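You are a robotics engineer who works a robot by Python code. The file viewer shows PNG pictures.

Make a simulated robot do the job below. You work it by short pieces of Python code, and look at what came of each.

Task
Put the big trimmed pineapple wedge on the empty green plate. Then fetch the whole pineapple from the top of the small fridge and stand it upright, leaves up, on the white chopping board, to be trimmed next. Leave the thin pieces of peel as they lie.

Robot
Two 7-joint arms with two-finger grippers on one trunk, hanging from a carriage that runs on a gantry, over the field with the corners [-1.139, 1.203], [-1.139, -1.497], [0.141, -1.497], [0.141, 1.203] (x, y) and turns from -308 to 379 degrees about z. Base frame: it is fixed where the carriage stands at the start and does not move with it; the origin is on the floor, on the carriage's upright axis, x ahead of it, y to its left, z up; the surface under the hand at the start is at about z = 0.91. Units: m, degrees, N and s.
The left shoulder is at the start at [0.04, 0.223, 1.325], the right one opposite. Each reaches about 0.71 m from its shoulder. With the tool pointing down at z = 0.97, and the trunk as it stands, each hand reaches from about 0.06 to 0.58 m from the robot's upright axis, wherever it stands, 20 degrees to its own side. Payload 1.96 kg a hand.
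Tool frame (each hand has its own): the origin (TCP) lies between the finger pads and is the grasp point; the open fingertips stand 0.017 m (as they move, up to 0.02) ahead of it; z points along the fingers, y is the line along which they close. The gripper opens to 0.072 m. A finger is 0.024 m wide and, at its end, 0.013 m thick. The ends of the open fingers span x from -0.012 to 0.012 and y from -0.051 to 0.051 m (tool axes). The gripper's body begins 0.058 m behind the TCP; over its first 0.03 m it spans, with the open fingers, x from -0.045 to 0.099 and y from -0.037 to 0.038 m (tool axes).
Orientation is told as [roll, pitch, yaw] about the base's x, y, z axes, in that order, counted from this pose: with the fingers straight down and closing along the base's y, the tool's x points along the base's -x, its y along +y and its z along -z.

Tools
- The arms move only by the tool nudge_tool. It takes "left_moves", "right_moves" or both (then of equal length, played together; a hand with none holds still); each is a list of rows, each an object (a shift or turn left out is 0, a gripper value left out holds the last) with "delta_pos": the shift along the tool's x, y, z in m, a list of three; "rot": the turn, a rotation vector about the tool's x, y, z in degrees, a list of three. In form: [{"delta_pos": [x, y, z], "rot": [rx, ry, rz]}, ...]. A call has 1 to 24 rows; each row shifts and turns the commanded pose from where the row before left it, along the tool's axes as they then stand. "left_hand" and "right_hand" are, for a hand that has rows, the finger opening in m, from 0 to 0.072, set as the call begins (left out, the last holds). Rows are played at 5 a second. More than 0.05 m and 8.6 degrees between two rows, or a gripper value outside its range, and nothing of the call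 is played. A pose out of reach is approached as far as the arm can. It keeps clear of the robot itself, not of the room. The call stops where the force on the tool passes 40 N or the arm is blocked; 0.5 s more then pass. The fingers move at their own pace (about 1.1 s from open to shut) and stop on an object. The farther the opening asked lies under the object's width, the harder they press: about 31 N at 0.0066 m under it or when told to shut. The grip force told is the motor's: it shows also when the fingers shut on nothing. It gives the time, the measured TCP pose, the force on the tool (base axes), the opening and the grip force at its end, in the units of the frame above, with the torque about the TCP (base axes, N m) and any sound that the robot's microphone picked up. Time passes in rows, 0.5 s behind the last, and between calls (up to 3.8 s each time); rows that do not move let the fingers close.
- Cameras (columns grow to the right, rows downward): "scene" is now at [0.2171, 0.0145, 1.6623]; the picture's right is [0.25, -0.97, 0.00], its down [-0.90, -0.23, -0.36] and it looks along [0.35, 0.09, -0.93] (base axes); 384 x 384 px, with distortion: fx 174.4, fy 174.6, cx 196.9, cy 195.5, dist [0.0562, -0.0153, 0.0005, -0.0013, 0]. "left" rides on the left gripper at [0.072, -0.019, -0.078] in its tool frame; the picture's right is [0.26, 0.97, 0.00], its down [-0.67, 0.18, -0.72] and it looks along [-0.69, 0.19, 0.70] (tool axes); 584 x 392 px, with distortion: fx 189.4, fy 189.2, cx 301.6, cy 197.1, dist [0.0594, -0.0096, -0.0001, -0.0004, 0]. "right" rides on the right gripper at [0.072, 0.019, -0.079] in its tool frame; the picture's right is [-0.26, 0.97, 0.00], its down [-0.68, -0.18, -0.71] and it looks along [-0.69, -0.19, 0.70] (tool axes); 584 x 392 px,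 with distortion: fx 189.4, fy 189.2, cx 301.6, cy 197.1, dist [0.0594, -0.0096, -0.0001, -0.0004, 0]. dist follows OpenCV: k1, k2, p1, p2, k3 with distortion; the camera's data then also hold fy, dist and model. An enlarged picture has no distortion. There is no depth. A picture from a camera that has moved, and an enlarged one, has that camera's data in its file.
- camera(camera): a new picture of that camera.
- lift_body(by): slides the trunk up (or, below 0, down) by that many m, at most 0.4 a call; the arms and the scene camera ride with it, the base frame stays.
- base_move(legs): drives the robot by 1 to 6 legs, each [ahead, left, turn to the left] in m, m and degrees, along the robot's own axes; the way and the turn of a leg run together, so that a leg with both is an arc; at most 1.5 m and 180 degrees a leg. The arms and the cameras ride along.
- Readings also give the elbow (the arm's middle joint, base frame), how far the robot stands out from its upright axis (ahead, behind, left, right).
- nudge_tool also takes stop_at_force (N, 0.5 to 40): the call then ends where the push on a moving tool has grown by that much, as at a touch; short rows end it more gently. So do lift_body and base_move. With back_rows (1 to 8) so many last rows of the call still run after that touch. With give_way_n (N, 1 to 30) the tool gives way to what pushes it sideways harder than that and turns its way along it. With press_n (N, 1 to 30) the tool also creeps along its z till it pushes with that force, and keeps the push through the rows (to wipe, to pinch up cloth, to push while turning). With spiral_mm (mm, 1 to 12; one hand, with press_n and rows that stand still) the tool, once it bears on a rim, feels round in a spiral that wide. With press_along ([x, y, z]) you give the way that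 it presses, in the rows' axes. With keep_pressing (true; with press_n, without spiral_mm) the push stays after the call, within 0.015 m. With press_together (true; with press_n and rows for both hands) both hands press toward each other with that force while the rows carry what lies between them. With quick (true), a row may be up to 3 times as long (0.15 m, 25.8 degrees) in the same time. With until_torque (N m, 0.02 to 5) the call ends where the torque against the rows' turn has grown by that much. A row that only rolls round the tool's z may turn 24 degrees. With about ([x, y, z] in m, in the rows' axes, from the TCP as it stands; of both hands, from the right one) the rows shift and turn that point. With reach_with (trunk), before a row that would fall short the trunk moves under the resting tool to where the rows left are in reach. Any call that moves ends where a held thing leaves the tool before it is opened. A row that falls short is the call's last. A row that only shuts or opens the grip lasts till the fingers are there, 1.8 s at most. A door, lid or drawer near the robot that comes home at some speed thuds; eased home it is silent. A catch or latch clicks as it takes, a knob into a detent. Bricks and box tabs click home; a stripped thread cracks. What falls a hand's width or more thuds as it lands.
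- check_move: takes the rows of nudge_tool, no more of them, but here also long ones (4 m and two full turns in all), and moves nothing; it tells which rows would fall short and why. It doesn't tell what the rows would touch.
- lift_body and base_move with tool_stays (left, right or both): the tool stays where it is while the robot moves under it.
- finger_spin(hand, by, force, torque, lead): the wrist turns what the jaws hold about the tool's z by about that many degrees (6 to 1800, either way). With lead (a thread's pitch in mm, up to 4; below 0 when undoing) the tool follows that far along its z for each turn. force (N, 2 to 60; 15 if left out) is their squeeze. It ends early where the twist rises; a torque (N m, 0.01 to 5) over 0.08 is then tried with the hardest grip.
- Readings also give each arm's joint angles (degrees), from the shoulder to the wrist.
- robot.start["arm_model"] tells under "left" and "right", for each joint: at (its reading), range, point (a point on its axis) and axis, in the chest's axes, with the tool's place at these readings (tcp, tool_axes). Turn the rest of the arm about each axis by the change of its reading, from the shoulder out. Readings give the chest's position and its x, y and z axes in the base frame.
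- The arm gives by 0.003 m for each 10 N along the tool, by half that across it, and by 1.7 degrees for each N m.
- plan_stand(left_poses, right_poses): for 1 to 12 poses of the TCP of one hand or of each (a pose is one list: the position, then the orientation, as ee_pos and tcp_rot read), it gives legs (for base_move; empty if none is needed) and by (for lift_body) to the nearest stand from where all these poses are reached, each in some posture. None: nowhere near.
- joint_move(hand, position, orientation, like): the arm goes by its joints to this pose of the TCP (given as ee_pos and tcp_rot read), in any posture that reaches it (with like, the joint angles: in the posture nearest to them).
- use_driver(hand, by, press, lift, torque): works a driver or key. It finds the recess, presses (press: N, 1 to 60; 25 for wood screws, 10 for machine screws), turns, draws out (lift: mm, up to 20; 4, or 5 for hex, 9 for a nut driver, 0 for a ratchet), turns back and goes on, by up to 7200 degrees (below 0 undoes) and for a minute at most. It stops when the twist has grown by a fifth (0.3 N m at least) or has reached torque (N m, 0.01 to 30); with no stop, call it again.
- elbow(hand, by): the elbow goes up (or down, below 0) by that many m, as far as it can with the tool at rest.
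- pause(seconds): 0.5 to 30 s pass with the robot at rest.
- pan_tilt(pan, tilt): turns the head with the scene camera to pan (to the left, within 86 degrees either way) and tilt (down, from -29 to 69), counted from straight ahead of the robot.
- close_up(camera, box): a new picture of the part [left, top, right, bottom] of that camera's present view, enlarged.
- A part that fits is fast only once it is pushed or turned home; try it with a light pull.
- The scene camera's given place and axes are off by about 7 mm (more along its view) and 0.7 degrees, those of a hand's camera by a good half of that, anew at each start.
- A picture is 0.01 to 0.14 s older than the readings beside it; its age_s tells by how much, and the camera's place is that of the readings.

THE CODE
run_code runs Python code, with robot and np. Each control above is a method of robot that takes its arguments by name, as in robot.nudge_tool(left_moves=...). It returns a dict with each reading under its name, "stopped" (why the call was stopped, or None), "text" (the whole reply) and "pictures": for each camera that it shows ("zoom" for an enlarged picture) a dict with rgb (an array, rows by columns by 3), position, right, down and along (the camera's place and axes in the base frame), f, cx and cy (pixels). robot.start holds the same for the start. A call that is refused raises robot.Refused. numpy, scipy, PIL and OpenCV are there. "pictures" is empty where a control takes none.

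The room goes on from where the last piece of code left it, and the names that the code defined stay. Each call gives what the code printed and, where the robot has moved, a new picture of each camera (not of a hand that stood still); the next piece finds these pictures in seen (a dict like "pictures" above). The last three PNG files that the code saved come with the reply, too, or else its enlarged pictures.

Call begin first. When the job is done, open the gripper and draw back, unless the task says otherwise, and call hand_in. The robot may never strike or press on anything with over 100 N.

Request:
begin()

```text
The code runs in /workdir/runs/start0.
t: 0.0
left_ee_pos: [0.3548, 0.2505, 1.2664]
left_tcp_rot: [0.0, 0.0, 0.0]
left_contact_force: [-0.2, -0.3, 0.4]
left_ft_torque: [-0.02, -0.02, -0.01]
left_width: 0.0721
left_grip_force: 0.1
left_joint angles: [169.1, 2.8, -3.2, 114.3, 3.7, -54.7, -6.6]
left_elbow: [0.118, 0.237, 1.5748]
right_ee_pos: [0.3518, -0.1063, 1.2181]
right_tcp_rot: [0.0, -0.1, 0.0]
right_contact_force: [-0.2, -0.2, -0.4]
right_ft_torque: [-0.03, 0.01, 0.02]
right_width: 0.0722
right_grip_force: 0.1
right_joint angles: [151.4, 8.8, 39.1, 112.2, 34.3, -44.0, 7.5]
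right_elbow: [0.1831, -0.2463, 1.5425]
trunk travel left (down, up): [-0.648, 0.192]
robot x, y, heading: [-0.0011, 0.0036, 0.3]
stands out: [0.4, 0.094, 0.303, 0.309]
chest position: [-0.0001, -0.0001, 1.3243]
chest axes: [[1.0, 0.0, 0.0], [0.0, 1.0, 0.0], [0.0, 0.0, 1.0]]
head pan, tilt: [14.2, 68.8]
at 0 s; pictures: scene, right, left
```

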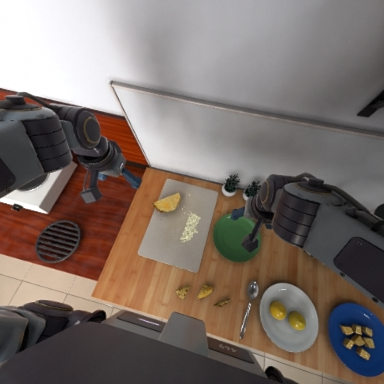

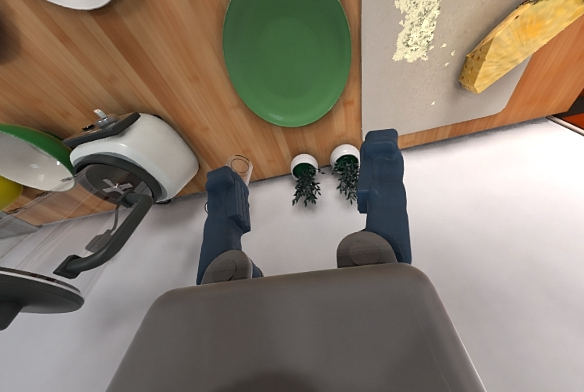

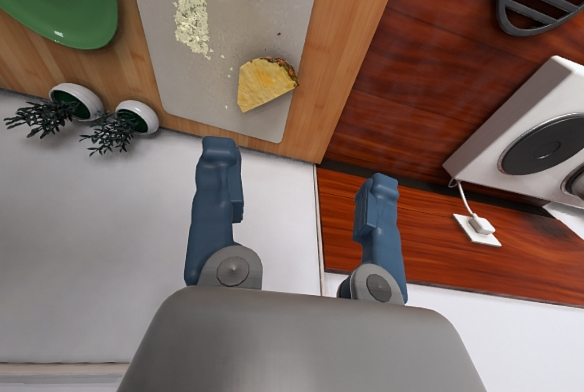

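```python
print(robot.start.keys())
for k,v in robot.start.items():
    if k not in('pictures','text'): print(k,v)
for k,p in robot.start['pictures'].items():
    print(k,{a:b for a,b in p.items() if a!='rgb'})
r=robot.close_up(camera='scene',box=[120,160,280,320])
print(r['text'])
print({a:b for a,b in r['pictures']['zoom'].items() if a!='rgb'})
r=robot.close_up(camera='left',box=[130,0,330,150])
r=robot.close_up(camera='right',box=[384,0,584,150])
```

```text
dict_keys(['stopped', 'text', 't', 'left_ee_pos', 'left_tcp_rot', 'left_contact_force', 'left_ft_torque', 'left_width', 'left_grip_force', 'left_joint angles', 'left_elbow', 'right_ee_pos', 'right_tcp_rot', 'right_contact_force', 'right_ft_torque', 'right_width', 'right_grip_force', 'right_joint angles', 'right_elbow', 'trunk travel left (down, up)', 'robot x, y, heading', 'stands out', 'chest position', 'chest axes', 'head pan, tilt', 'pictures', 'arm_model'])
stopped None
t 0.0
left_ee_pos [0.3548, 0.2505, 1.2664]
left_tcp_rot [0.0, 0.0, 0.0]
left_contact_force [-0.2, -0.3, 0.4]
left_ft_torque [-0.02, -0.02, -0.01]
left_width 0.0721
left_grip_force 0.1
left_joint angles [169.1, 2.8, -3.2, 114.3, 3.7, -54.7, -6.6]
left_elbow [0.118, 0.237, 1.5748]
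right_ee_pos [0.3518, -0.1063, 1.2181]
right_tcp_rot [0.0, -0.1, 0.0]
right_contact_force [-0.2, -0.2, -0.4]
right_ft_torque [-0.03, 0.01, 0.02]
right_width 0.0722
right_grip_force 0.1
right_joint angles [151.4, 8.8, 39.1, 112.2, 34.3, -44.0, 7.5]
right_elbow [0.1831, -0.2463, 1.5425]
trunk travel left (down, up) [-0.648, 0.192]
robot x, y, heading [-0.0011, 0.0036, 0.3]
stands out [0.4, 0.094, 0.303, 0.309]
chest position [-0.0001, -0.0001, 1.3243]
chest axes [[1.0, 0.0, 0.0], [0.0, 1.0, 0.0], [0.0, 0.0, 1.0]]
head pan, tilt [14.2, 68.8]
arm_model {'left': {'at': [169.13, 2.77, -3.15, 114.27, 3.67, -54.66, -6.62], 'range': [[-66.0, 170.0], [-23.0, 147.0], [-147.0, 147.0], [2.0, 144.0], [-84.0, 84.0], [-115.0, 115.0], [-172.0, 172.0]], 'point': [[0.04, 0.1579, 0.0], [0.04, 0.2227, 0.0], [0.0547, 0.2265, 0.0767], [0.1163, 0.2368, 0.2503], [0.2987, 0.2448, 0.1552], [0.355, 0.2513, 0.1151], [0.355, 0.2513, 0.0601]], 'axis': [[0.0, -1.0, 0.0], [-0.9821, 0.0, 0.1886], [-0.1884, -0.0484, -0.9809], [-0.0631, 0.9973, -0.0371], [0.5745, 0.0667, 0.8158], [0.1152, -0.9933, 0.0], [-0.0001, 0.0, 1.0]], 'slides': [False, False, False, False, False, False, False], 'tcp': [0.355, 0.2513, -0.0579], 'tool_axes': [[-1.0, 0.0, -0.0001], [0.0, 1.0, 0.0], [0.0001, 0.0, -1.0]]}, 'right': {'at': [151.44, 8.76, 39.12, 112.19, 34.34, -44.02, 7.53], 'range': [[-66.0, 170.0], [-23.0, 147.0], [-147.0, 147.0], [2.0, 144.0], [-84.0, 84.0], [-115.0, 115.0], [-172.0, 172.0]], 'point': [[0.04, -0.1579, 0.0], [0.04, -0.2227, 0.0], [0.0769, -0.2346, 0.0679], [0.1833, -0.2451, 0.2183], [0.3041, -0.1129, 0.1166], [0.352, -0.1066, 0.0667], [0.352, -0.1066, 0.0117]], 'axis': [[0.0, -1.0, 0.0], [0.8783, 0.0, -0.4781], [0.4725, -0.1523, 0.8681], [-0.4976, 0.7668, 0.4054], [-0.7122, -0.0944, -0.6956], [0.1316, -0.9913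, -0.0001], [0.0009, 0.0002, -1.0]], 'slides': [False, False, False, False, False, False, False], 'tcp': [0.3521, -0.1065, -0.1063], 'tool_axes': [[-1.0, -0.0006, -0.0009], [-0.0006, 1.0, 0.0002], [0.0009, 0.0002, -1.0]]}}
scene {'position': array([0.2171, 0.0145, 1.6623]), 'right': array([ 0.2459, -0.9693,  0.    ]), 'down': array([-0.9034, -0.2292, -0.3624]), 'along': array([ 0.3512,  0.0891, -0.932 ]), 'f': 174.4, 'cx': 196.9, 'cy': 195.5, 'fy': 174.6, 'dist': array([ 0.0562, -0.0153,  0.0005, -0.0013,  0.    ]), 'model': 'radial', 'age_s': 0.038}
right {'position': array([ 0.281 , -0.0864,  1.2951]), 'right': array([0.2622, 0.965 , 0.001 ]), 'down': array([ 0.6739, -0.1838,  0.7156]), 'along': array([ 0.6908, -0.187 , -0.6985]), 'f': 189.4, 'cx': 301.6, 'cy': 197.1, 'fy': 189.2, 'dist': array([ 0.0594, -0.0096, -0.0001, -0.0004,  0.    ]), 'model': 'radial', 'age_s': 0.02}
left {'position': array([0.2827, 0.2307, 1.3469]), 'right': array([-2.626e-01,  9.649e-01, -1.000e-04]), 'down': array([0.6748, 0.1838, 0.7147]), 'along': array([ 0.6897,  0.1876, -0.6994]), 'f': 189.4, 'cx': 301.6, 'cy': 197.1, 'fy': 189.2, 'dist': array([ 0.0594, -0.0096, -0.0001, -0.0004,  0.    ]), 'model': 'radial', 'age_s': 0.031}
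2.43 times; it has an f, cx and cy of its own
{'position': array([0.2171, 0.0145, 1.6623]), 'right': array([ 0.2459, -0.9693,  0.    ]), 'down': array([-0.9034, -0.2292, -0.3624]), 'along': array([ 0.3512,  0.0891, -0.932 ]), 'f': 423.6, 'cx': 184.3, 'cy': 87.4, 'age_s': 0.038}
at 0 s; pictures: 002_zoom.png, 003_zoom.png, 004_zoom.png
```

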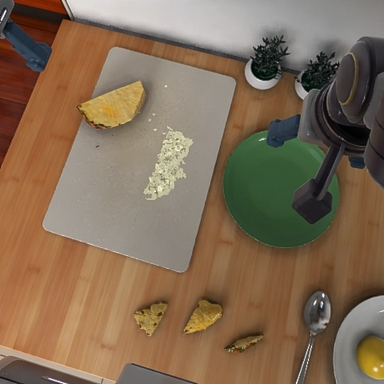

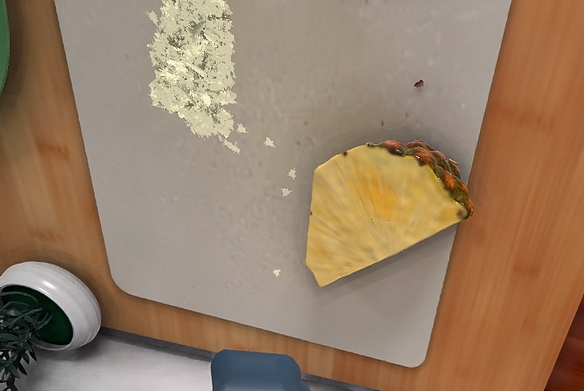

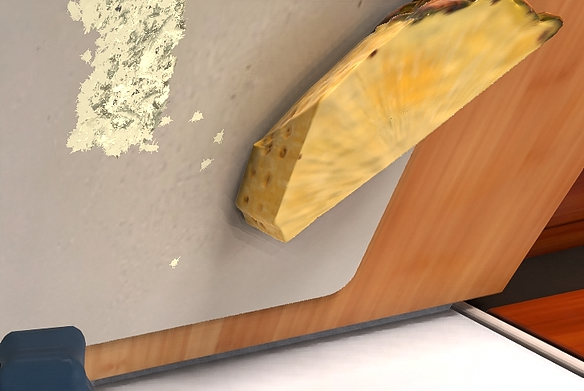

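```python
import cv2, json
from PIL import Image
from scipy.spatial.transform import Rotation as Rot
def ray(p,u,v):
    fx=p['f']; fy=p.get('fy',fx)
    if 'dist' in p and p['dist'] is not None:
        K=np.array([[fx,0,p['cx']],[0,fy,p['cy']],[0,0,1.]])
        x,y=cv2.undistortPointsIter(np.array([[[u,v]]],float),K,np.array(p['dist']),None,None,(cv2.TERM_CRITERIA_COUNT|cv2.TERM_CRITERIA_EPS,50,1e-9))[0,0]
    else:
        x=(u-p['cx'])/fx; y=(v-p['cy'])/fy
    d=np.array(p['along'])+x*np.array(p['right'])+y*np.array(p['down'])
    return np.array(p['position']),d/np.linalg.norm(d)
def onz(p,u,v,z):
    o,d=ray(p,u,v); return o+d*(z-o[2])/d[2]
def tri(*obs):
    A=np.zeros((3,3));b=np.zeros(3);rs=[]
    for p,u,v in obs:
        o,d=ray(p,u,v);M=np.eye(3)-np.outer(d,d);A+=M;b+=M@o;rs.append((o,M))
    X=np.linalg.solve(A,b)
    return X,[float(np.linalg.norm(M@(X-o))) for o,M in rs]
def proj(p,X):
    X=np.array(X,float)-p['position']
    z=X@p['along'];x=X@p['right']/z;y=X@p['down']/z
    if 'dist' in p:
        k1,k2,p1,p2,k3=p['dist'];r2=x*x+y*y;s=1+k1*r2+k2*r2*r2+k3*r2**3
        x,y=x*s+2*p1*x*y+p2*(r2+2*x*x),y*s+p1*(r2+2*y*y)+2*p2*x*y
    return np.array([p['cx']+p['f']*x,p['cy']+p.get('fy',p['f'])*y])
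def save(p,name,scale=1):
    im=Image.fromarray(np.array(p['rgb']).astype(np.uint8))
    if scale!=1: im=im.resize((int(im.width*scale),int(im.height*scale)),Image.LANCZOS)
    im.save(name)
np.set_printoptions(precision=4,suppress=True)
S0=robot.start['pictures']
zs=robot.close_up(camera='scene',box=[120,160,280,320])['pictures']['zoom']
zl=robot.close_up(camera='left',box=[130,0,330,150])['pictures']['zoom']
zr=robot.close_up(camera='right',box=[384,0,584,150])['pictures']['zoom']
views={}
ims=[]
for pan,tilt in [(80,35),(35,30),(-35,30),(-85,35)]:
    r=robot.pan_tilt(pan=pan,tilt=tilt)
    p=r['pictures'].get('scene') or robot.camera(camera='scene')['pictures']['scene']
    views[(pan,tilt)]=p; ims.append(p['rgb'])
Image.fromarray(np.vstack([np.hstack(ims[:2]),np.hstack(ims[2:])]).astype(np.uint8)).resize((1400,1400),Image.LANCZOS).save('around.png')
print(r['text'])
```

```text
t: 6.7
left_ee_pos: [0.3548, 0.2505, 1.2664]
left_tcp_rot: [0.0, 0.0, 0.0]
left_contact_force: [-0.1, 0.4, -0.2]
left_ft_torque: [-0.02, 0.0, 0.02]
left_width: 0.0721
left_grip_force: 0.0
left_joint angles: [169.1, 2.8, -3.2, 114.3, 3.7, -54.7, -6.6]
left_elbow: [0.118, 0.237, 1.5748]
right_ee_pos: [0.3518, -0.1063, 1.2181]
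right_tcp_rot: [0.0, -0.1, 0.0]
right_contact_force: [0.0, -0.7, -0.4]
right_ft_torque: [0.01, -0.01, -0.01]
right_width: 0.0722
right_grip_force: 0.1
right_joint angles: [151.4, 8.8, 39.1, 112.2, 34.3, -44.0, 7.5]
right_elbow: [0.1831, -0.2463, 1.5425]
trunk travel left (down, up): [-0.648, 0.192]
robot x, y, heading: [-0.0011, 0.0036, 0.3]
stands out: [0.4, 0.094, 0.303, 0.309]
chest position: [-0.0001, -0.0001, 1.3243]
chest axes: [[1.0, 0.0, 0.0], [0.0, 1.0, 0.0], [0.0, 0.0, 1.0]]
head pan, tilt: [-85.0, 35.0]
at 7 s; pictures: scene, around.png
```

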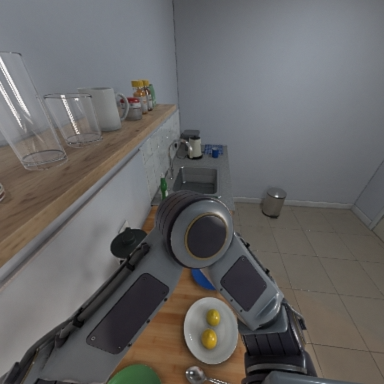

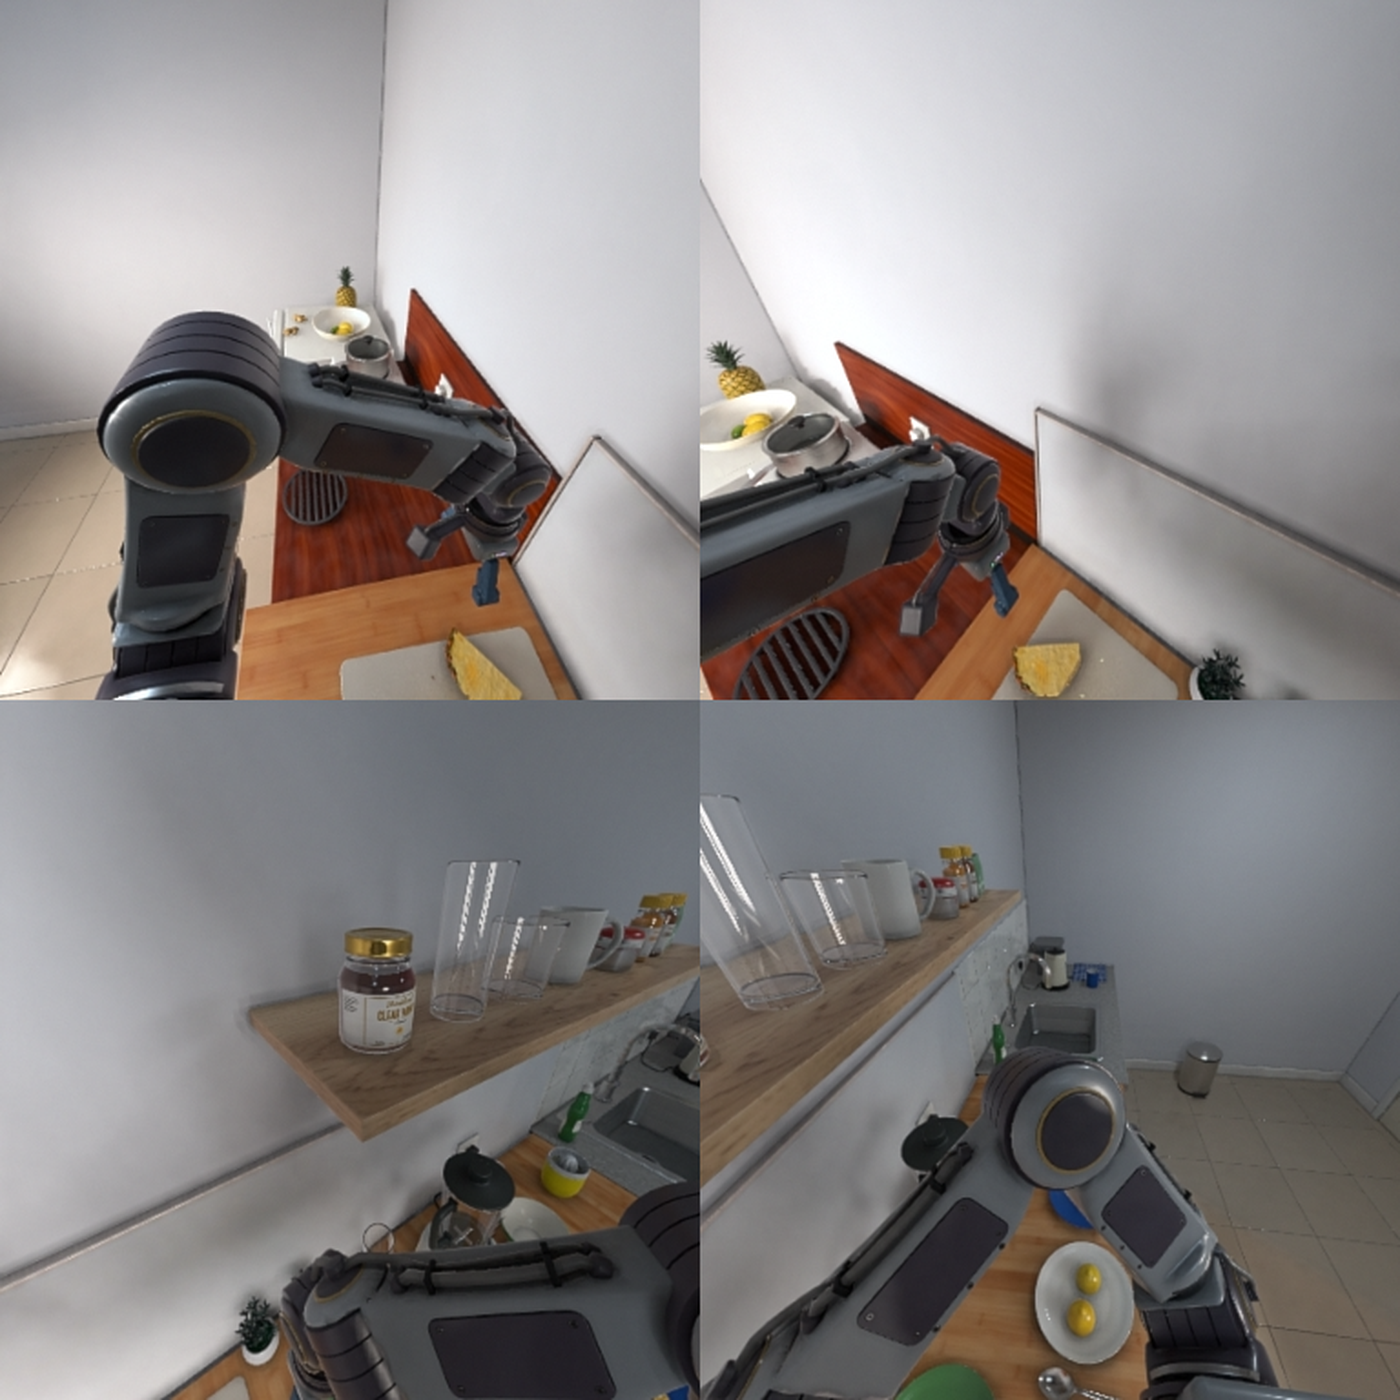

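```python
r=robot.pan_tilt(pan=80,tilt=35)
zf=robot.close_up(camera='scene',box=[140,130,230,220])['pictures']['zoom']
print({a:b for a,b in zf.items() if a!='rgb'})
save(zf,'zf.png',2)
r=robot.pan_tilt(pan=14.2,tilt=68.8)
zs=robot.close_up(camera='scene',box=[135,170,215,250])['pictures']['zoom']
save(zs,'zs.png',2)
# counter / board
for n,(u,v) in dict(bFL=(166,179),bFR=(218,192),bNR=(197,272),bNL=(137,254),plate=(237,238),cL=(147,167),cNL=(92,296)).items():
    print(n,onz(S0['scene'],u,v,0.915))
```

```text
{'position': array([0.1764, 0.0933, 1.7088]), 'right': array([ 0.9849, -0.1732,  0.    ]), 'down': array([-0.0995, -0.5655, -0.8187]), 'along': array([ 0.1418,  0.8064, -0.5742]), 'f': 747.7, 'cx': 242.1, 'cy': 278.8, 'age_s': 0.024}
bFL [0.5441 0.2492 0.915 ]
bFR [ 0.5396 -0.0045  0.915 ]
bNR [0.1895 0.0069 0.915 ]
bNL [0.1952 0.2573 0.915 ]
plate [ 0.3555 -0.1234  0.915 ]
cL [0.5833 0.3583 0.915 ]
cNL [0.0224 0.3608 0.915 ]
at 11 s; pictures: scene, zf.png, zs.png
```

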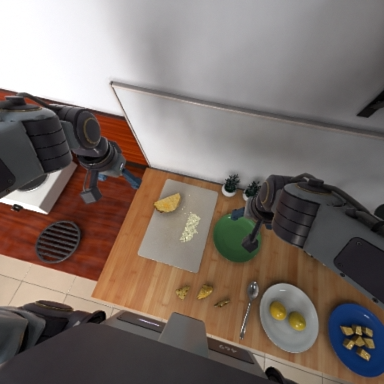

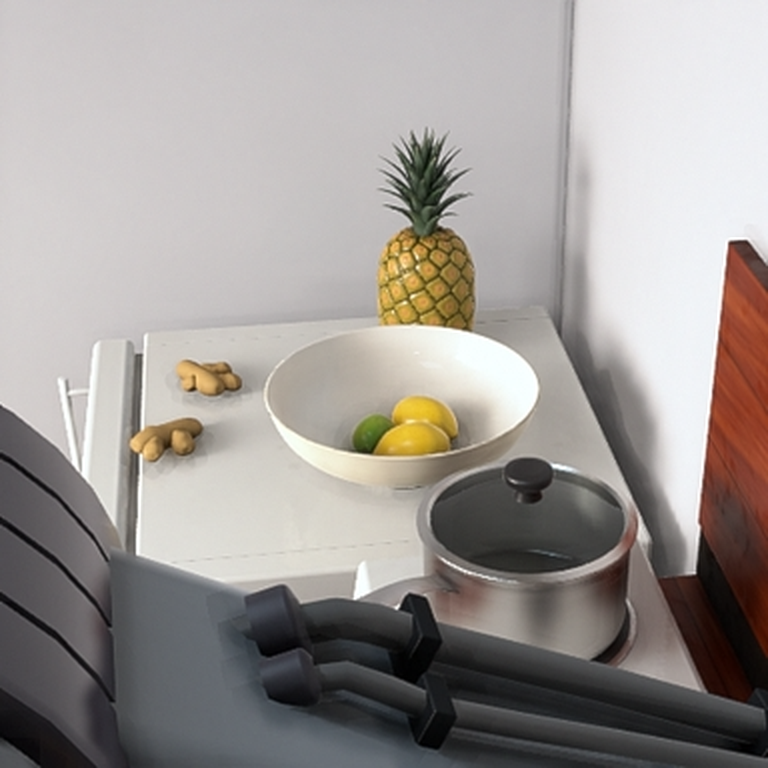

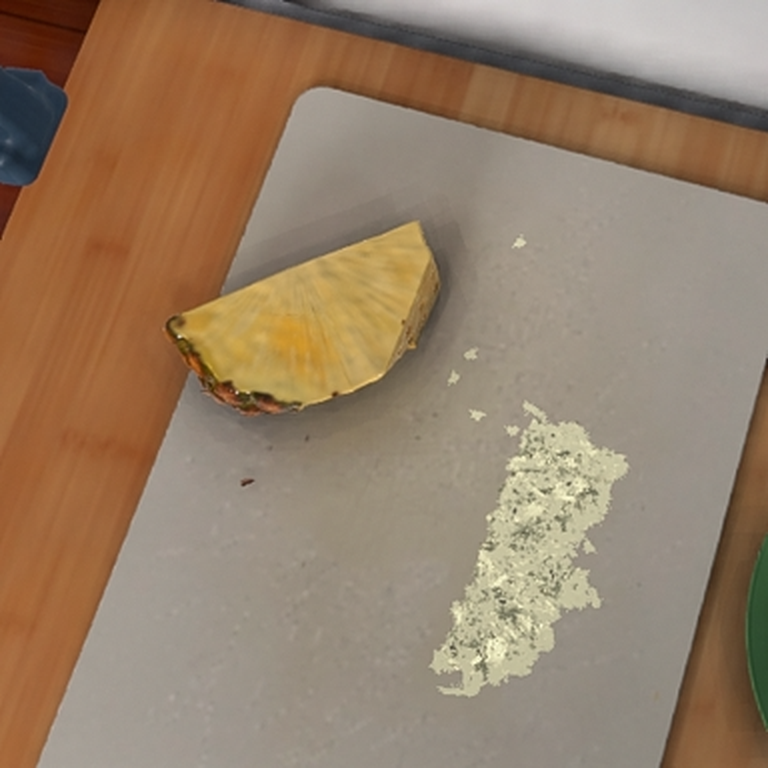

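```python
print('tip',tri((zl,321,287),(zr,286,241),(zs,417/2,221/2)))
print('peel end',tri((zl,471,216),(zr,560,22),(zs,168/2,325/2)))
print('corner',tri((zl,314,170),(zr,316,102),(zs,384/2,375/2)))
print('spot',tri((zl,345,153),(zr,373,54),(zs,334/2,394/2)))
print('crumb',tri((zl,277,272),(zr,175,263),(zs,519/2,242/2)))
print('crumb2',tri((zl,292,173),(zr,219,136),(zs,453/2,377/2)))
print('crumb3',tri((zl,269,142),(zr,196,117),(zs,477/2,414/2)))
for n,(u,v) in dict(a=(236,205),b=(252,146),c=(255,228)).items(): print(n,onz(zr,u,v,0.92))
save(zl,'zl.png',2);save(zr,'zr.png',2)
```

```text
tip (array([0.47  , 0.1603, 0.9517]), [0.0036350205905250677, 0.004870075539534861, 0.007912777481515896])
peel end (array([0.3944, 0.2556, 0.9497]), [0.0027964113914045957, 0.006007697675390769, 0.008684063530949858])
corner (array([0.3956, 0.1521, 0.9529]), [0.004547744704931517, 0.004555717200900624, 0.00891316715294715])
spot (array([0.381 , 0.1707, 0.9548]), [0.004748622088120245, 0.004625453649831646, 0.009233893537489437])
crumb (array([0.4865, 0.1178, 0.9113]), [0.004146109551360094, 0.004211122399811757, 0.00798157998410721])
crumb2 (array([0.4123, 0.1289, 0.9132]), [0.00436408375988989, 0.005256506505768546, 0.009427157049750333])
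crumb3 (array([0.3979, 0.1132, 0.9135]), [0.0045847170125094166, 0.005031934319563947, 0.009474343018532207])
a [0.4483 0.1425 0.92  ]
b [0.4155 0.1428 0.92  ]
c [0.4669 0.1586 0.92  ]
at 11 s; pictures: zl.png, zr.png
```

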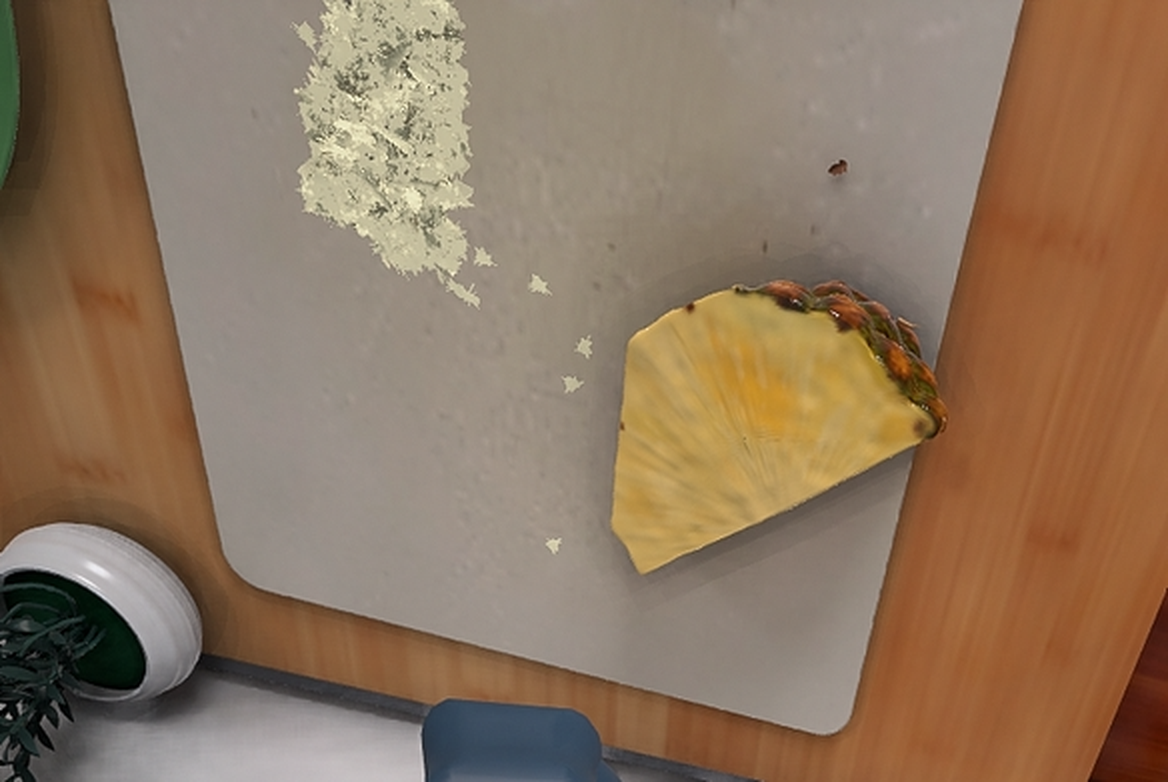

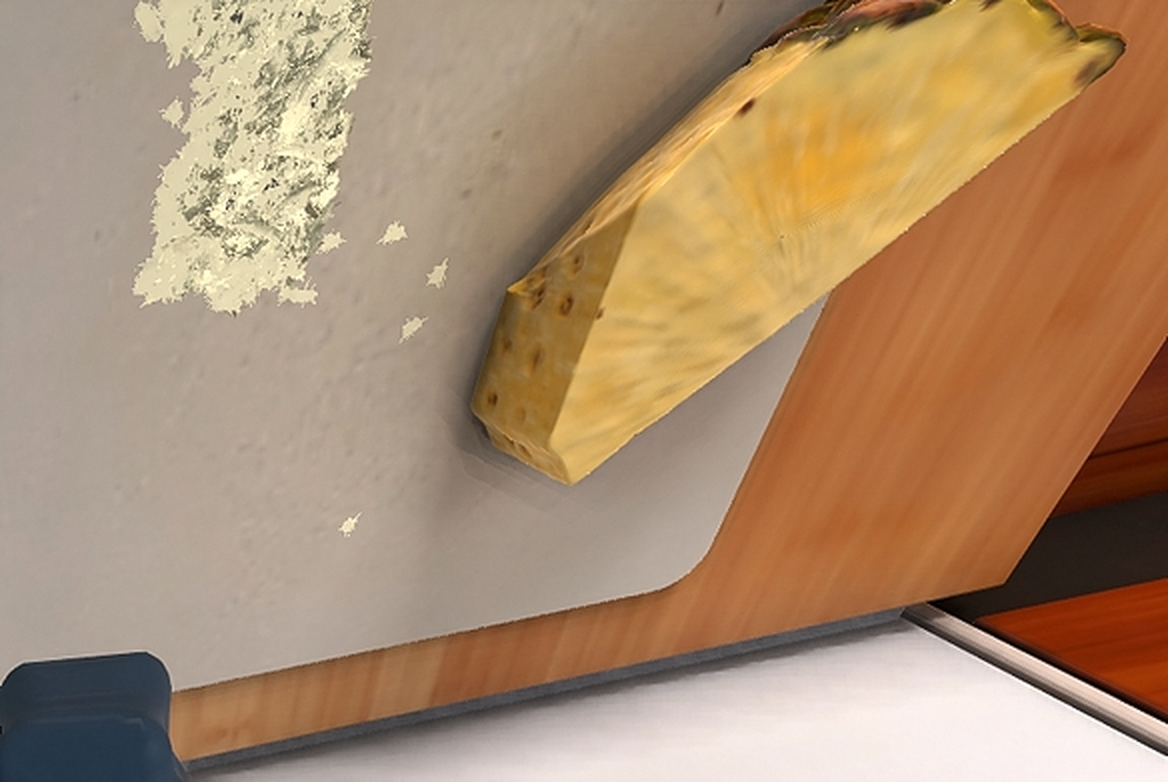

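```python
R0=np.diag([-1.,1,-1])
def RM(rpy): return Rot.from_euler('xyz',rpy,degrees=True).as_matrix()@R0
def RPY(R): return Rot.from_matrix(R@R0).as_euler('xyz',degrees=True)
last={'r':robot.pause(seconds=0.5)}
def upd(r):
    if 'left_ee_pos' in r: last['r']=r
    return r
def pose(h):
    r=last['r']; return np.array(r[h+'_ee_pos']),RM(r[h+'_tcp_rot'])
def rows_between(p0,Ra,p1,Rb,step=0.03,rstep=6,n=None):
    rv=Rot.from_matrix(Ra.T@Rb).as_rotvec()
    if n is None:
        n=max(1,int(np.ceil(np.linalg.norm(p1-p0)/step)),int(np.ceil(np.degrees(np.linalg.norm(rv))/rstep)))
    rows=[];R=Ra.copy();dR=Rot.from_rotvec(rv/n).as_matrix()
    for i in range(n):
        rows.append({'delta_pos':[float(x) for x in R.T@((p1-p0)/n)],'rot':[float(x) for x in np.degrees(rv/n)]})
        R=R@dR
    return rows
def brief(r,hs=('left','right')):
    print('t',r.get('t'),'stopped:',r['stopped'],'| base',r.get('robot x, y, heading'),'chest',r.get('chest position'))
    for h in hs:
        print(' ',h,r[h+'_ee_pos'],r[h+'_tcp_rot'],'F',r[h+'_contact_force'],'T',r[h+'_ft_torque'],'w',r[h+'_width'],'g',r[h+'_grip_force'],'\n     q',r[h+'_joint angles'],'el',r[h+'_elbow'])
    extra=[l for l in r['text'].split('\n') if not any(l.startswith(k) for k in ('t:','left_','right_','trunk travel','robot x','stands out','chest','head pan'))]
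    if extra: print('  ',extra)
def mk(h,p,rpy=None,step=0.03,rstep=6,n=None):
    p0,Ra=pose(h)
    Rb=Ra if rpy is None else (rpy if np.ndim(rpy)==2 else RM(rpy))
    return rows_between(p0,Ra,np.array(p,float),Rb,step,rstep,n)
def check(h,p,rpy=None):
    r=robot.check_move(**{h+'_moves':mk(h,p,rpy,0.05,8)[:24]}); print(r['text']); return r
def go(h,p,rpy=None,step=0.03,rstep=6,hand=None,quiet=False,**kw):
    rows=mk(h,p,rpy,step,rstep)
    while rows:
        a={h+'_moves':rows[:24]}; rows=rows[24:]
        if hand is not None: a[h+'_hand']=hand
        r=upd(robot.nudge_tool(**a,**kw))
        if r['stopped']: break
    if not quiet or r['stopped']: brief(r,(h,))
    return r
def grip(h,w,n=8):
    r=upd(robot.nudge_tool(**{h+'_moves':[{'delta_pos':[0,0,0],'rot':[0,0,0]}]*n,h+'_hand':w})); brief(r,(h,)); return r
def cam(c): return robot.camera(camera=c)['pictures'][c]
def zoom(c,box): return robot.close_up(camera=c,box=[int(round(b)) for b in box])['pictures']['zoom']
def zoomat(c,X,half):
    p=cam(c);u,v=proj(p,X);H,W=p['rgb'].shape[:2]
    hw=half*W/H
    u=np.clip(u,hw,W-hw);v=np.clip(v,half,H-half)
    return zoom(c,[u-hw,v-half,u+hw,v+half])
def onx(p,u,v,x):
    o,d=ray(p,u,v); return o+d*(x-o[0])/d[0]
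def ony(p,u,v,y):
    o,d=ray(p,u,v); return o+d*(y-o[1])/d[1]
k=384/700
v=views[(-35,30)]
w=onx(v,250*k,310*k,0.6);print('shelf wall',w,'corner',onz(v,362*k,425*k,w[2]))
check('left',[0.415,0.19,1.06],[0,0,-51.7])
r=go('left',[0.415,0.19,1.06],[0,0,-51.7])
L1=r['pictures']['left']
zl1=zoomat('left',[0.41,0.19,0.95],100); save(zl1,'zl1.png',2)
```

```text
shelf wall [ 0.6    -0.1531  1.5763] corner [ 0.3657 -0.1465  1.5763]
every row is in reach
t 14.3 stopped: None | base [-0.0011, 0.0036, 0.3] chest [-0.0001, -0.0001, 1.3243]
  left [0.4139, 0.1911, 1.061] [-0.1, -0.1, -51.7] F [-1.1, -0.7, -0.9] T [-0.01, -0.01, -0.02] w 0.0721 g 0.0 
     q [127.8, -7.1, -1.2, 99.7, -6.1, -27.8, -43.9] el [0.261, 0.191, 1.4606]
   ["left joints allow a turn about the tool's z of: [140.0, -250.0]"]
Traceback (most recent call last):
  File "code5", line 59, in <module>
    L1=r['pictures']['left']
       ~~~~~~~~~~~~~^^^^^^^^
KeyError: 'left'
at 14 s; pictures: scene, left
```

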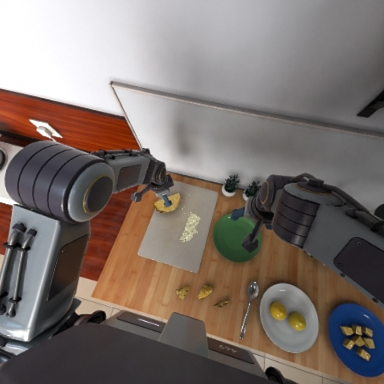

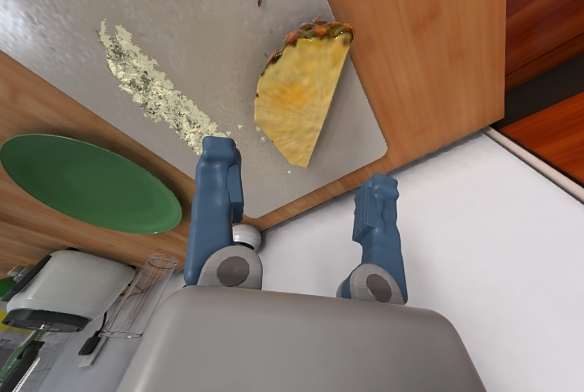

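```python
W=[0.415,0.195,0.94]
zl1=zoomat('left',W,100); save(zl1,'zl1.png',2)
n=np.array([0.785,0.62,0]);d=np.array([-0.62,0.785,0])
c=np.array([0.414,0.191,1.061])
go('left',c+0.08*n-0.04*d,[0,0,-51.7],quiet=True)
zl2=zoomat('left',W,100); save(zl2,'zl2.png',2)
go('left',c-0.08*n-0.04*d,[0,0,-51.7])
zl3=zoomat('left',W,100); save(zl3,'zl3.png',2)
```

```text
t 17.3 stopped: None | base [-0.0011, 0.0036, 0.3] chest [-0.0001, -0.0001, 1.324]
  left [0.3757, 0.1127, 1.0622] [0.3, 0.3, -51.6] F [-0.5, 0.1, 0.2] T [-0.03, 0.0, 0.01] w 0.0721 g 0.1 
     q [131.5, -11.3, 15.0, 106.6, 4.7, -24.0, -35.2] el [0.2506, 0.1631, 1.4738]
   ["left joints allow a turn about the tool's z of: [80.0, -230.0]"]
at 17 s; pictures: scene, left, zl1.png, zl2.png, zl3.png
```

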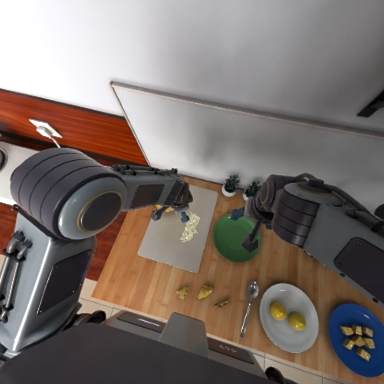

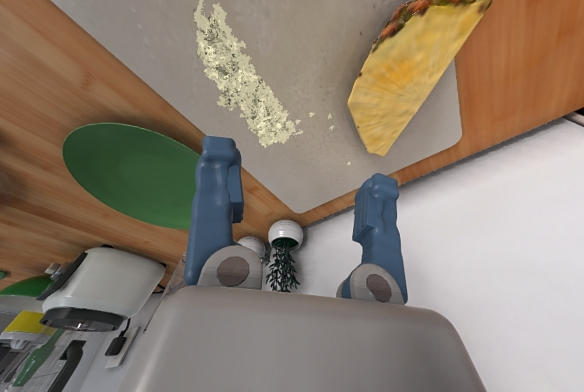

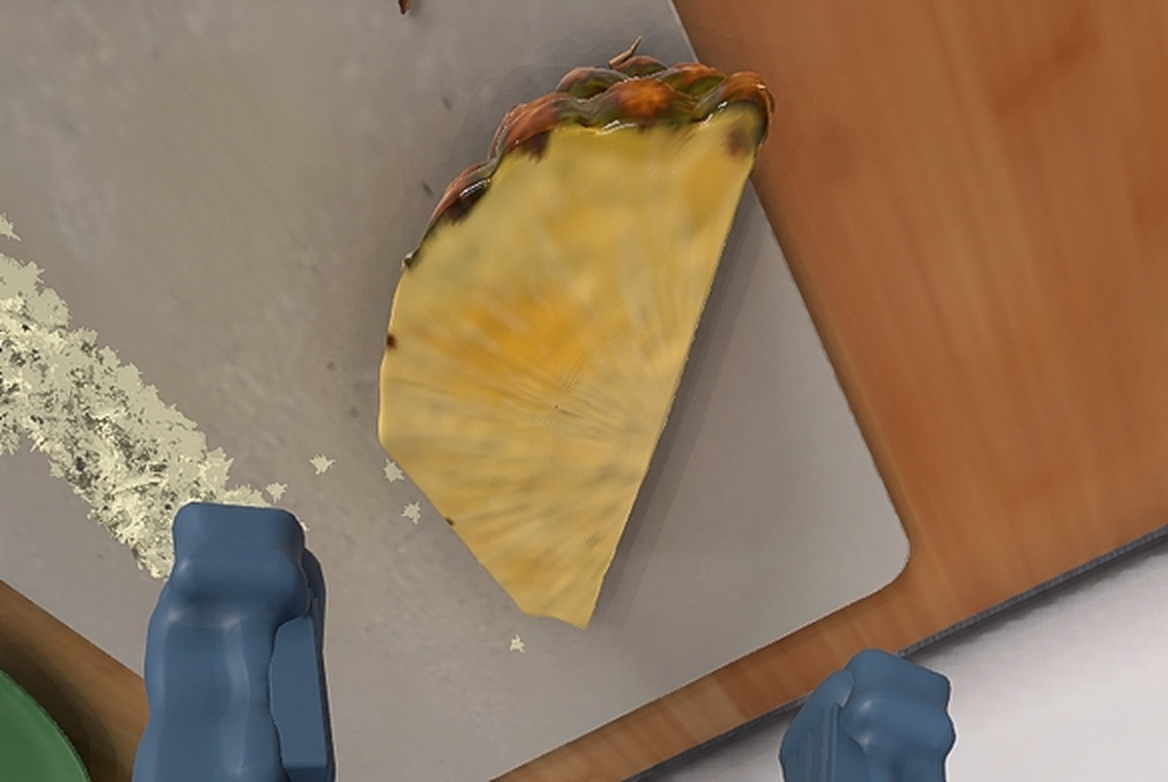

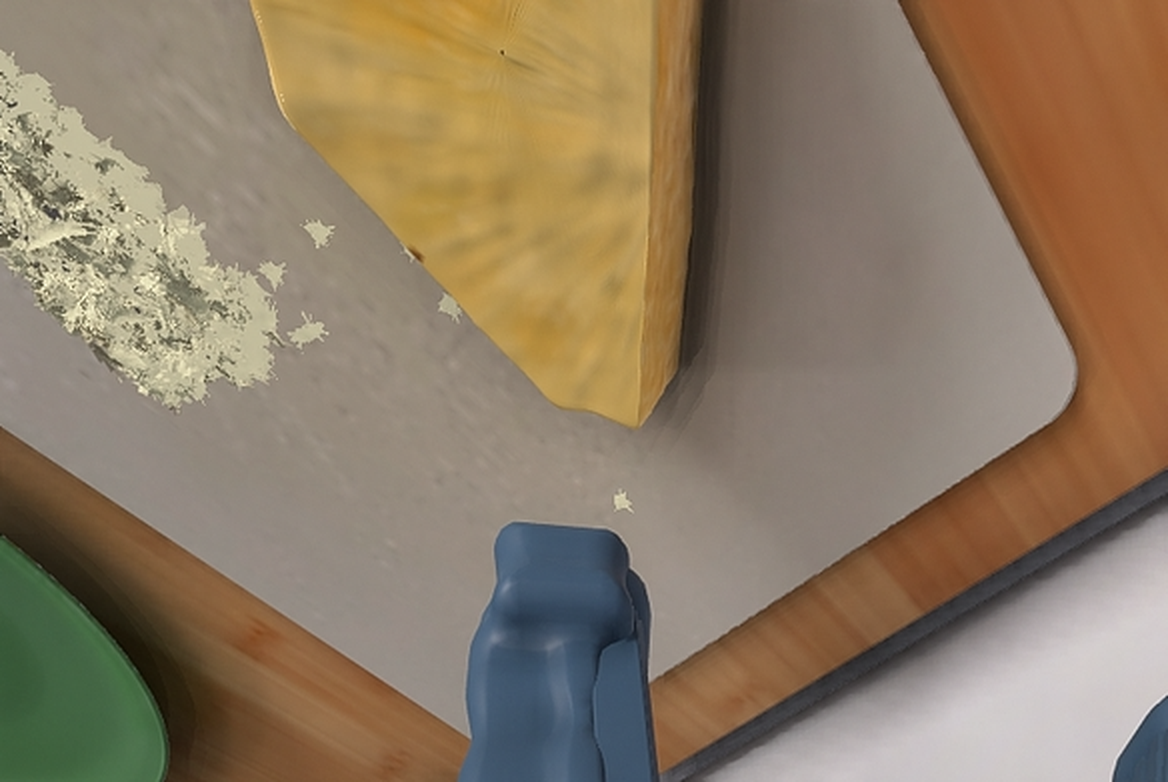

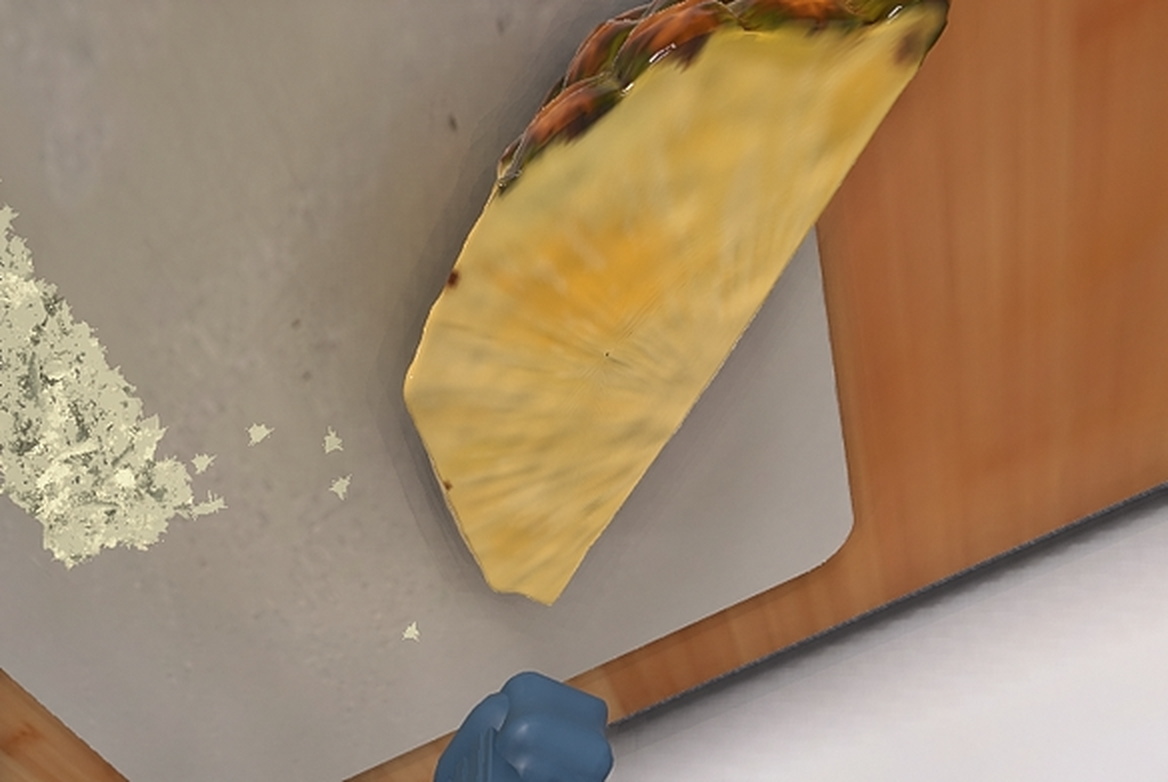

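```python
def T2(*obs): return tri(*[(p,u/2,v/2) for p,u,v in obs])
print('tip',T2((zl1,584,628),(zl2,637,428),(zl3,552,605)))
print('dot',T2((zl1,556,407),(zl2,502,53),(zl3,607,354)))
print('spot2',T2((zl1,449,521),(zl2,417,256),(zl3,447,485)))
print('spot',T2((zl1,391,341),(zl3,453,278)))
print('pe',T2((zl1,408,262),(zl3,503,186)))
print('brown',T2((zl1,738,142),(zl3,908,46)))
print('crumb',T2((zl1,517,644),(zl2,623,501),(zl3,411,631)))
print('crumb',T2((zl1,321,464),(zl2,319,233),(zl3,259,433)))
out=[(584,628),(640,490),(700,320),(752,170),(772,100),(640,85),(500,150),(440,205),(403,268),(386,340),(379,440),(525,613)]
for u,v in out:
    P=onz(zl1,u/2,v/2,0.955);print(P,'n',round(P@n,4),'d',round(P@d,4))
```

```text
tip (array([0.4661, 0.159 , 0.9594]), [0.000718700347816885, 0.0008404509153878437, 0.0006390390902274714])
dot (array([0.4106, 0.1904, 0.9596]), [0.0005848177410365893, 0.0005330852196424536, 0.00021783306623646983])
spot2 (array([0.4179, 0.1501, 0.9584]), [0.0005360975108455383, 0.0005454103815196341, 0.0003524264881413939])
spot (array([0.3777, 0.1695, 0.9598]), [9.631958568949653e-05, 9.63195856893418e-05])
pe (array([0.3691, 0.1833, 0.9604]), [0.00015200638018199179, 0.00015200638018200312])
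brown (array([0.3913, 0.2461, 0.9615]), [0.0001403654550028901, 0.0001403654550027733])
crumb (array([0.4837, 0.1165, 0.9161]), [0.00043598217969732, 0.0008015100802204301, 0.0004634498444921515])
crumb (array([0.3955, 0.1121, 0.9163]), [0.0005648300825207091, 0.0006174021051616058, 0.00025864279503339134])
[0.4684 0.1565 0.955 ] n 0.4647 d -0.1675
[0.4413 0.1934 0.955 ] n 0.4664 d -0.1218
[0.4156 0.2254 0.955 ] n 0.466 d -0.0807
[0.3982 0.2466 0.955 ] n 0.4655 d -0.0533
[0.391  0.2543 0.955 ] n 0.4646 d -0.0427
[0.3747 0.2359 0.955 ] n 0.4404 d -0.0472
[0.3668 0.2092 0.955 ] n 0.4176 d -0.0632
[0.3664 0.1939 0.955 ] n 0.4078 d -0.075
[0.3699 0.1801 0.955 ] n 0.402 d -0.088
[0.3776 0.167  0.955 ] n 0.4 d -0.103
[0.3926 0.1491 0.955 ] n 0.4006 d -0.1264
[0.4538 0.1458 0.955 ] n 0.4466 d -0.1669
at 17 s; pictures: none, as the robot has not moved
```

```python
for u,v in [(698,10),(688,230),(678,370)]:
    P=onz(zl2,u/2,v/2,0.916);print('bottom',P,round(P@n,4),round(P@d,4))
for u,v in [(655,10),(647,230),(638,425),(252,5),(280,105)]:
    P=onz(zl2,u/2,v/2,0.9595);print('top',P,round(P@n,4),round(P@d,4))
G=0.433*n+(-0.103)*d; G=G/(n@n); print(G)
go('left',[G[0],G[1],1.03],[0,0,-51.7],quiet=True)
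go('left',[G[0],G[1],0.99],[0,0,-51.7],step=0.015)
go('left',[G[0],G[1],0.99],[0,0,-51.7],step=0.015)
z=zoom('left',[150,40,450,240]);save(z,'a.png',2)
zl4=z
z=zoomat('right',[G[0],G[1],0.97],50);save(z,'b.png',2)
```

```text
bottom [0.4229 0.2145 0.916 ] 0.465 -0.0938
bottom [0.4477 0.1846 0.916 ] 0.4659 -0.1327
bottom [0.4679 0.1589 0.916 ] 0.4658 -0.1654
top [0.4226 0.2159 0.9595] 0.4656 -0.0926
top [0.4421 0.1911 0.9595] 0.4656 -0.1241
top [0.4657 0.1607 0.9595] 0.4652 -0.1626
top [0.3828 0.1629 0.9595] 0.4015 -0.1094
top [0.3914 0.1534 0.9595] 0.4024 -0.1222
[0.4035 0.1875 0.    ]
t 19.8 stopped: None | base [-0.0011, 0.0036, 0.3] chest [-0.0001, -0.0001, 1.324]
  left [0.4036, 0.1879, 0.9902] [0.6, 0.2, -51.7] F [-1.0, -0.5, 0.2] T [-0.01, 0.01, 0.03] w 0.0721 g 0.1 
     q [115.3, -4.6, 3.1, 95.8, 1.4, -19.2, -46.5] el [0.2863, 0.2003, 1.4094]
   ["left joints allow a turn about the tool's z of: [140.0, -250.0]"]
t 20.4 stopped: None | base [-0.0011, 0.0036, 0.3] chest [-0.0001, -0.0001, 1.324]
  left [0.4042, 0.1871, 0.9888] [-0.2, -0.1, -51.5] F [0.5, -0.4, 0.4] T [0.0, 0.02, -0.02] w 0.0721 g 0.1 
     q [115.4, -4.2, 3.2, 95.5, 0.9, -19.8, -46.8] el [0.287, 0.2025, 1.413]
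   ["left joints allow a turn about the tool's z of: [140.0, -250.0]"]
at 20 s; pictures: scene, left, a.png, b.png
```

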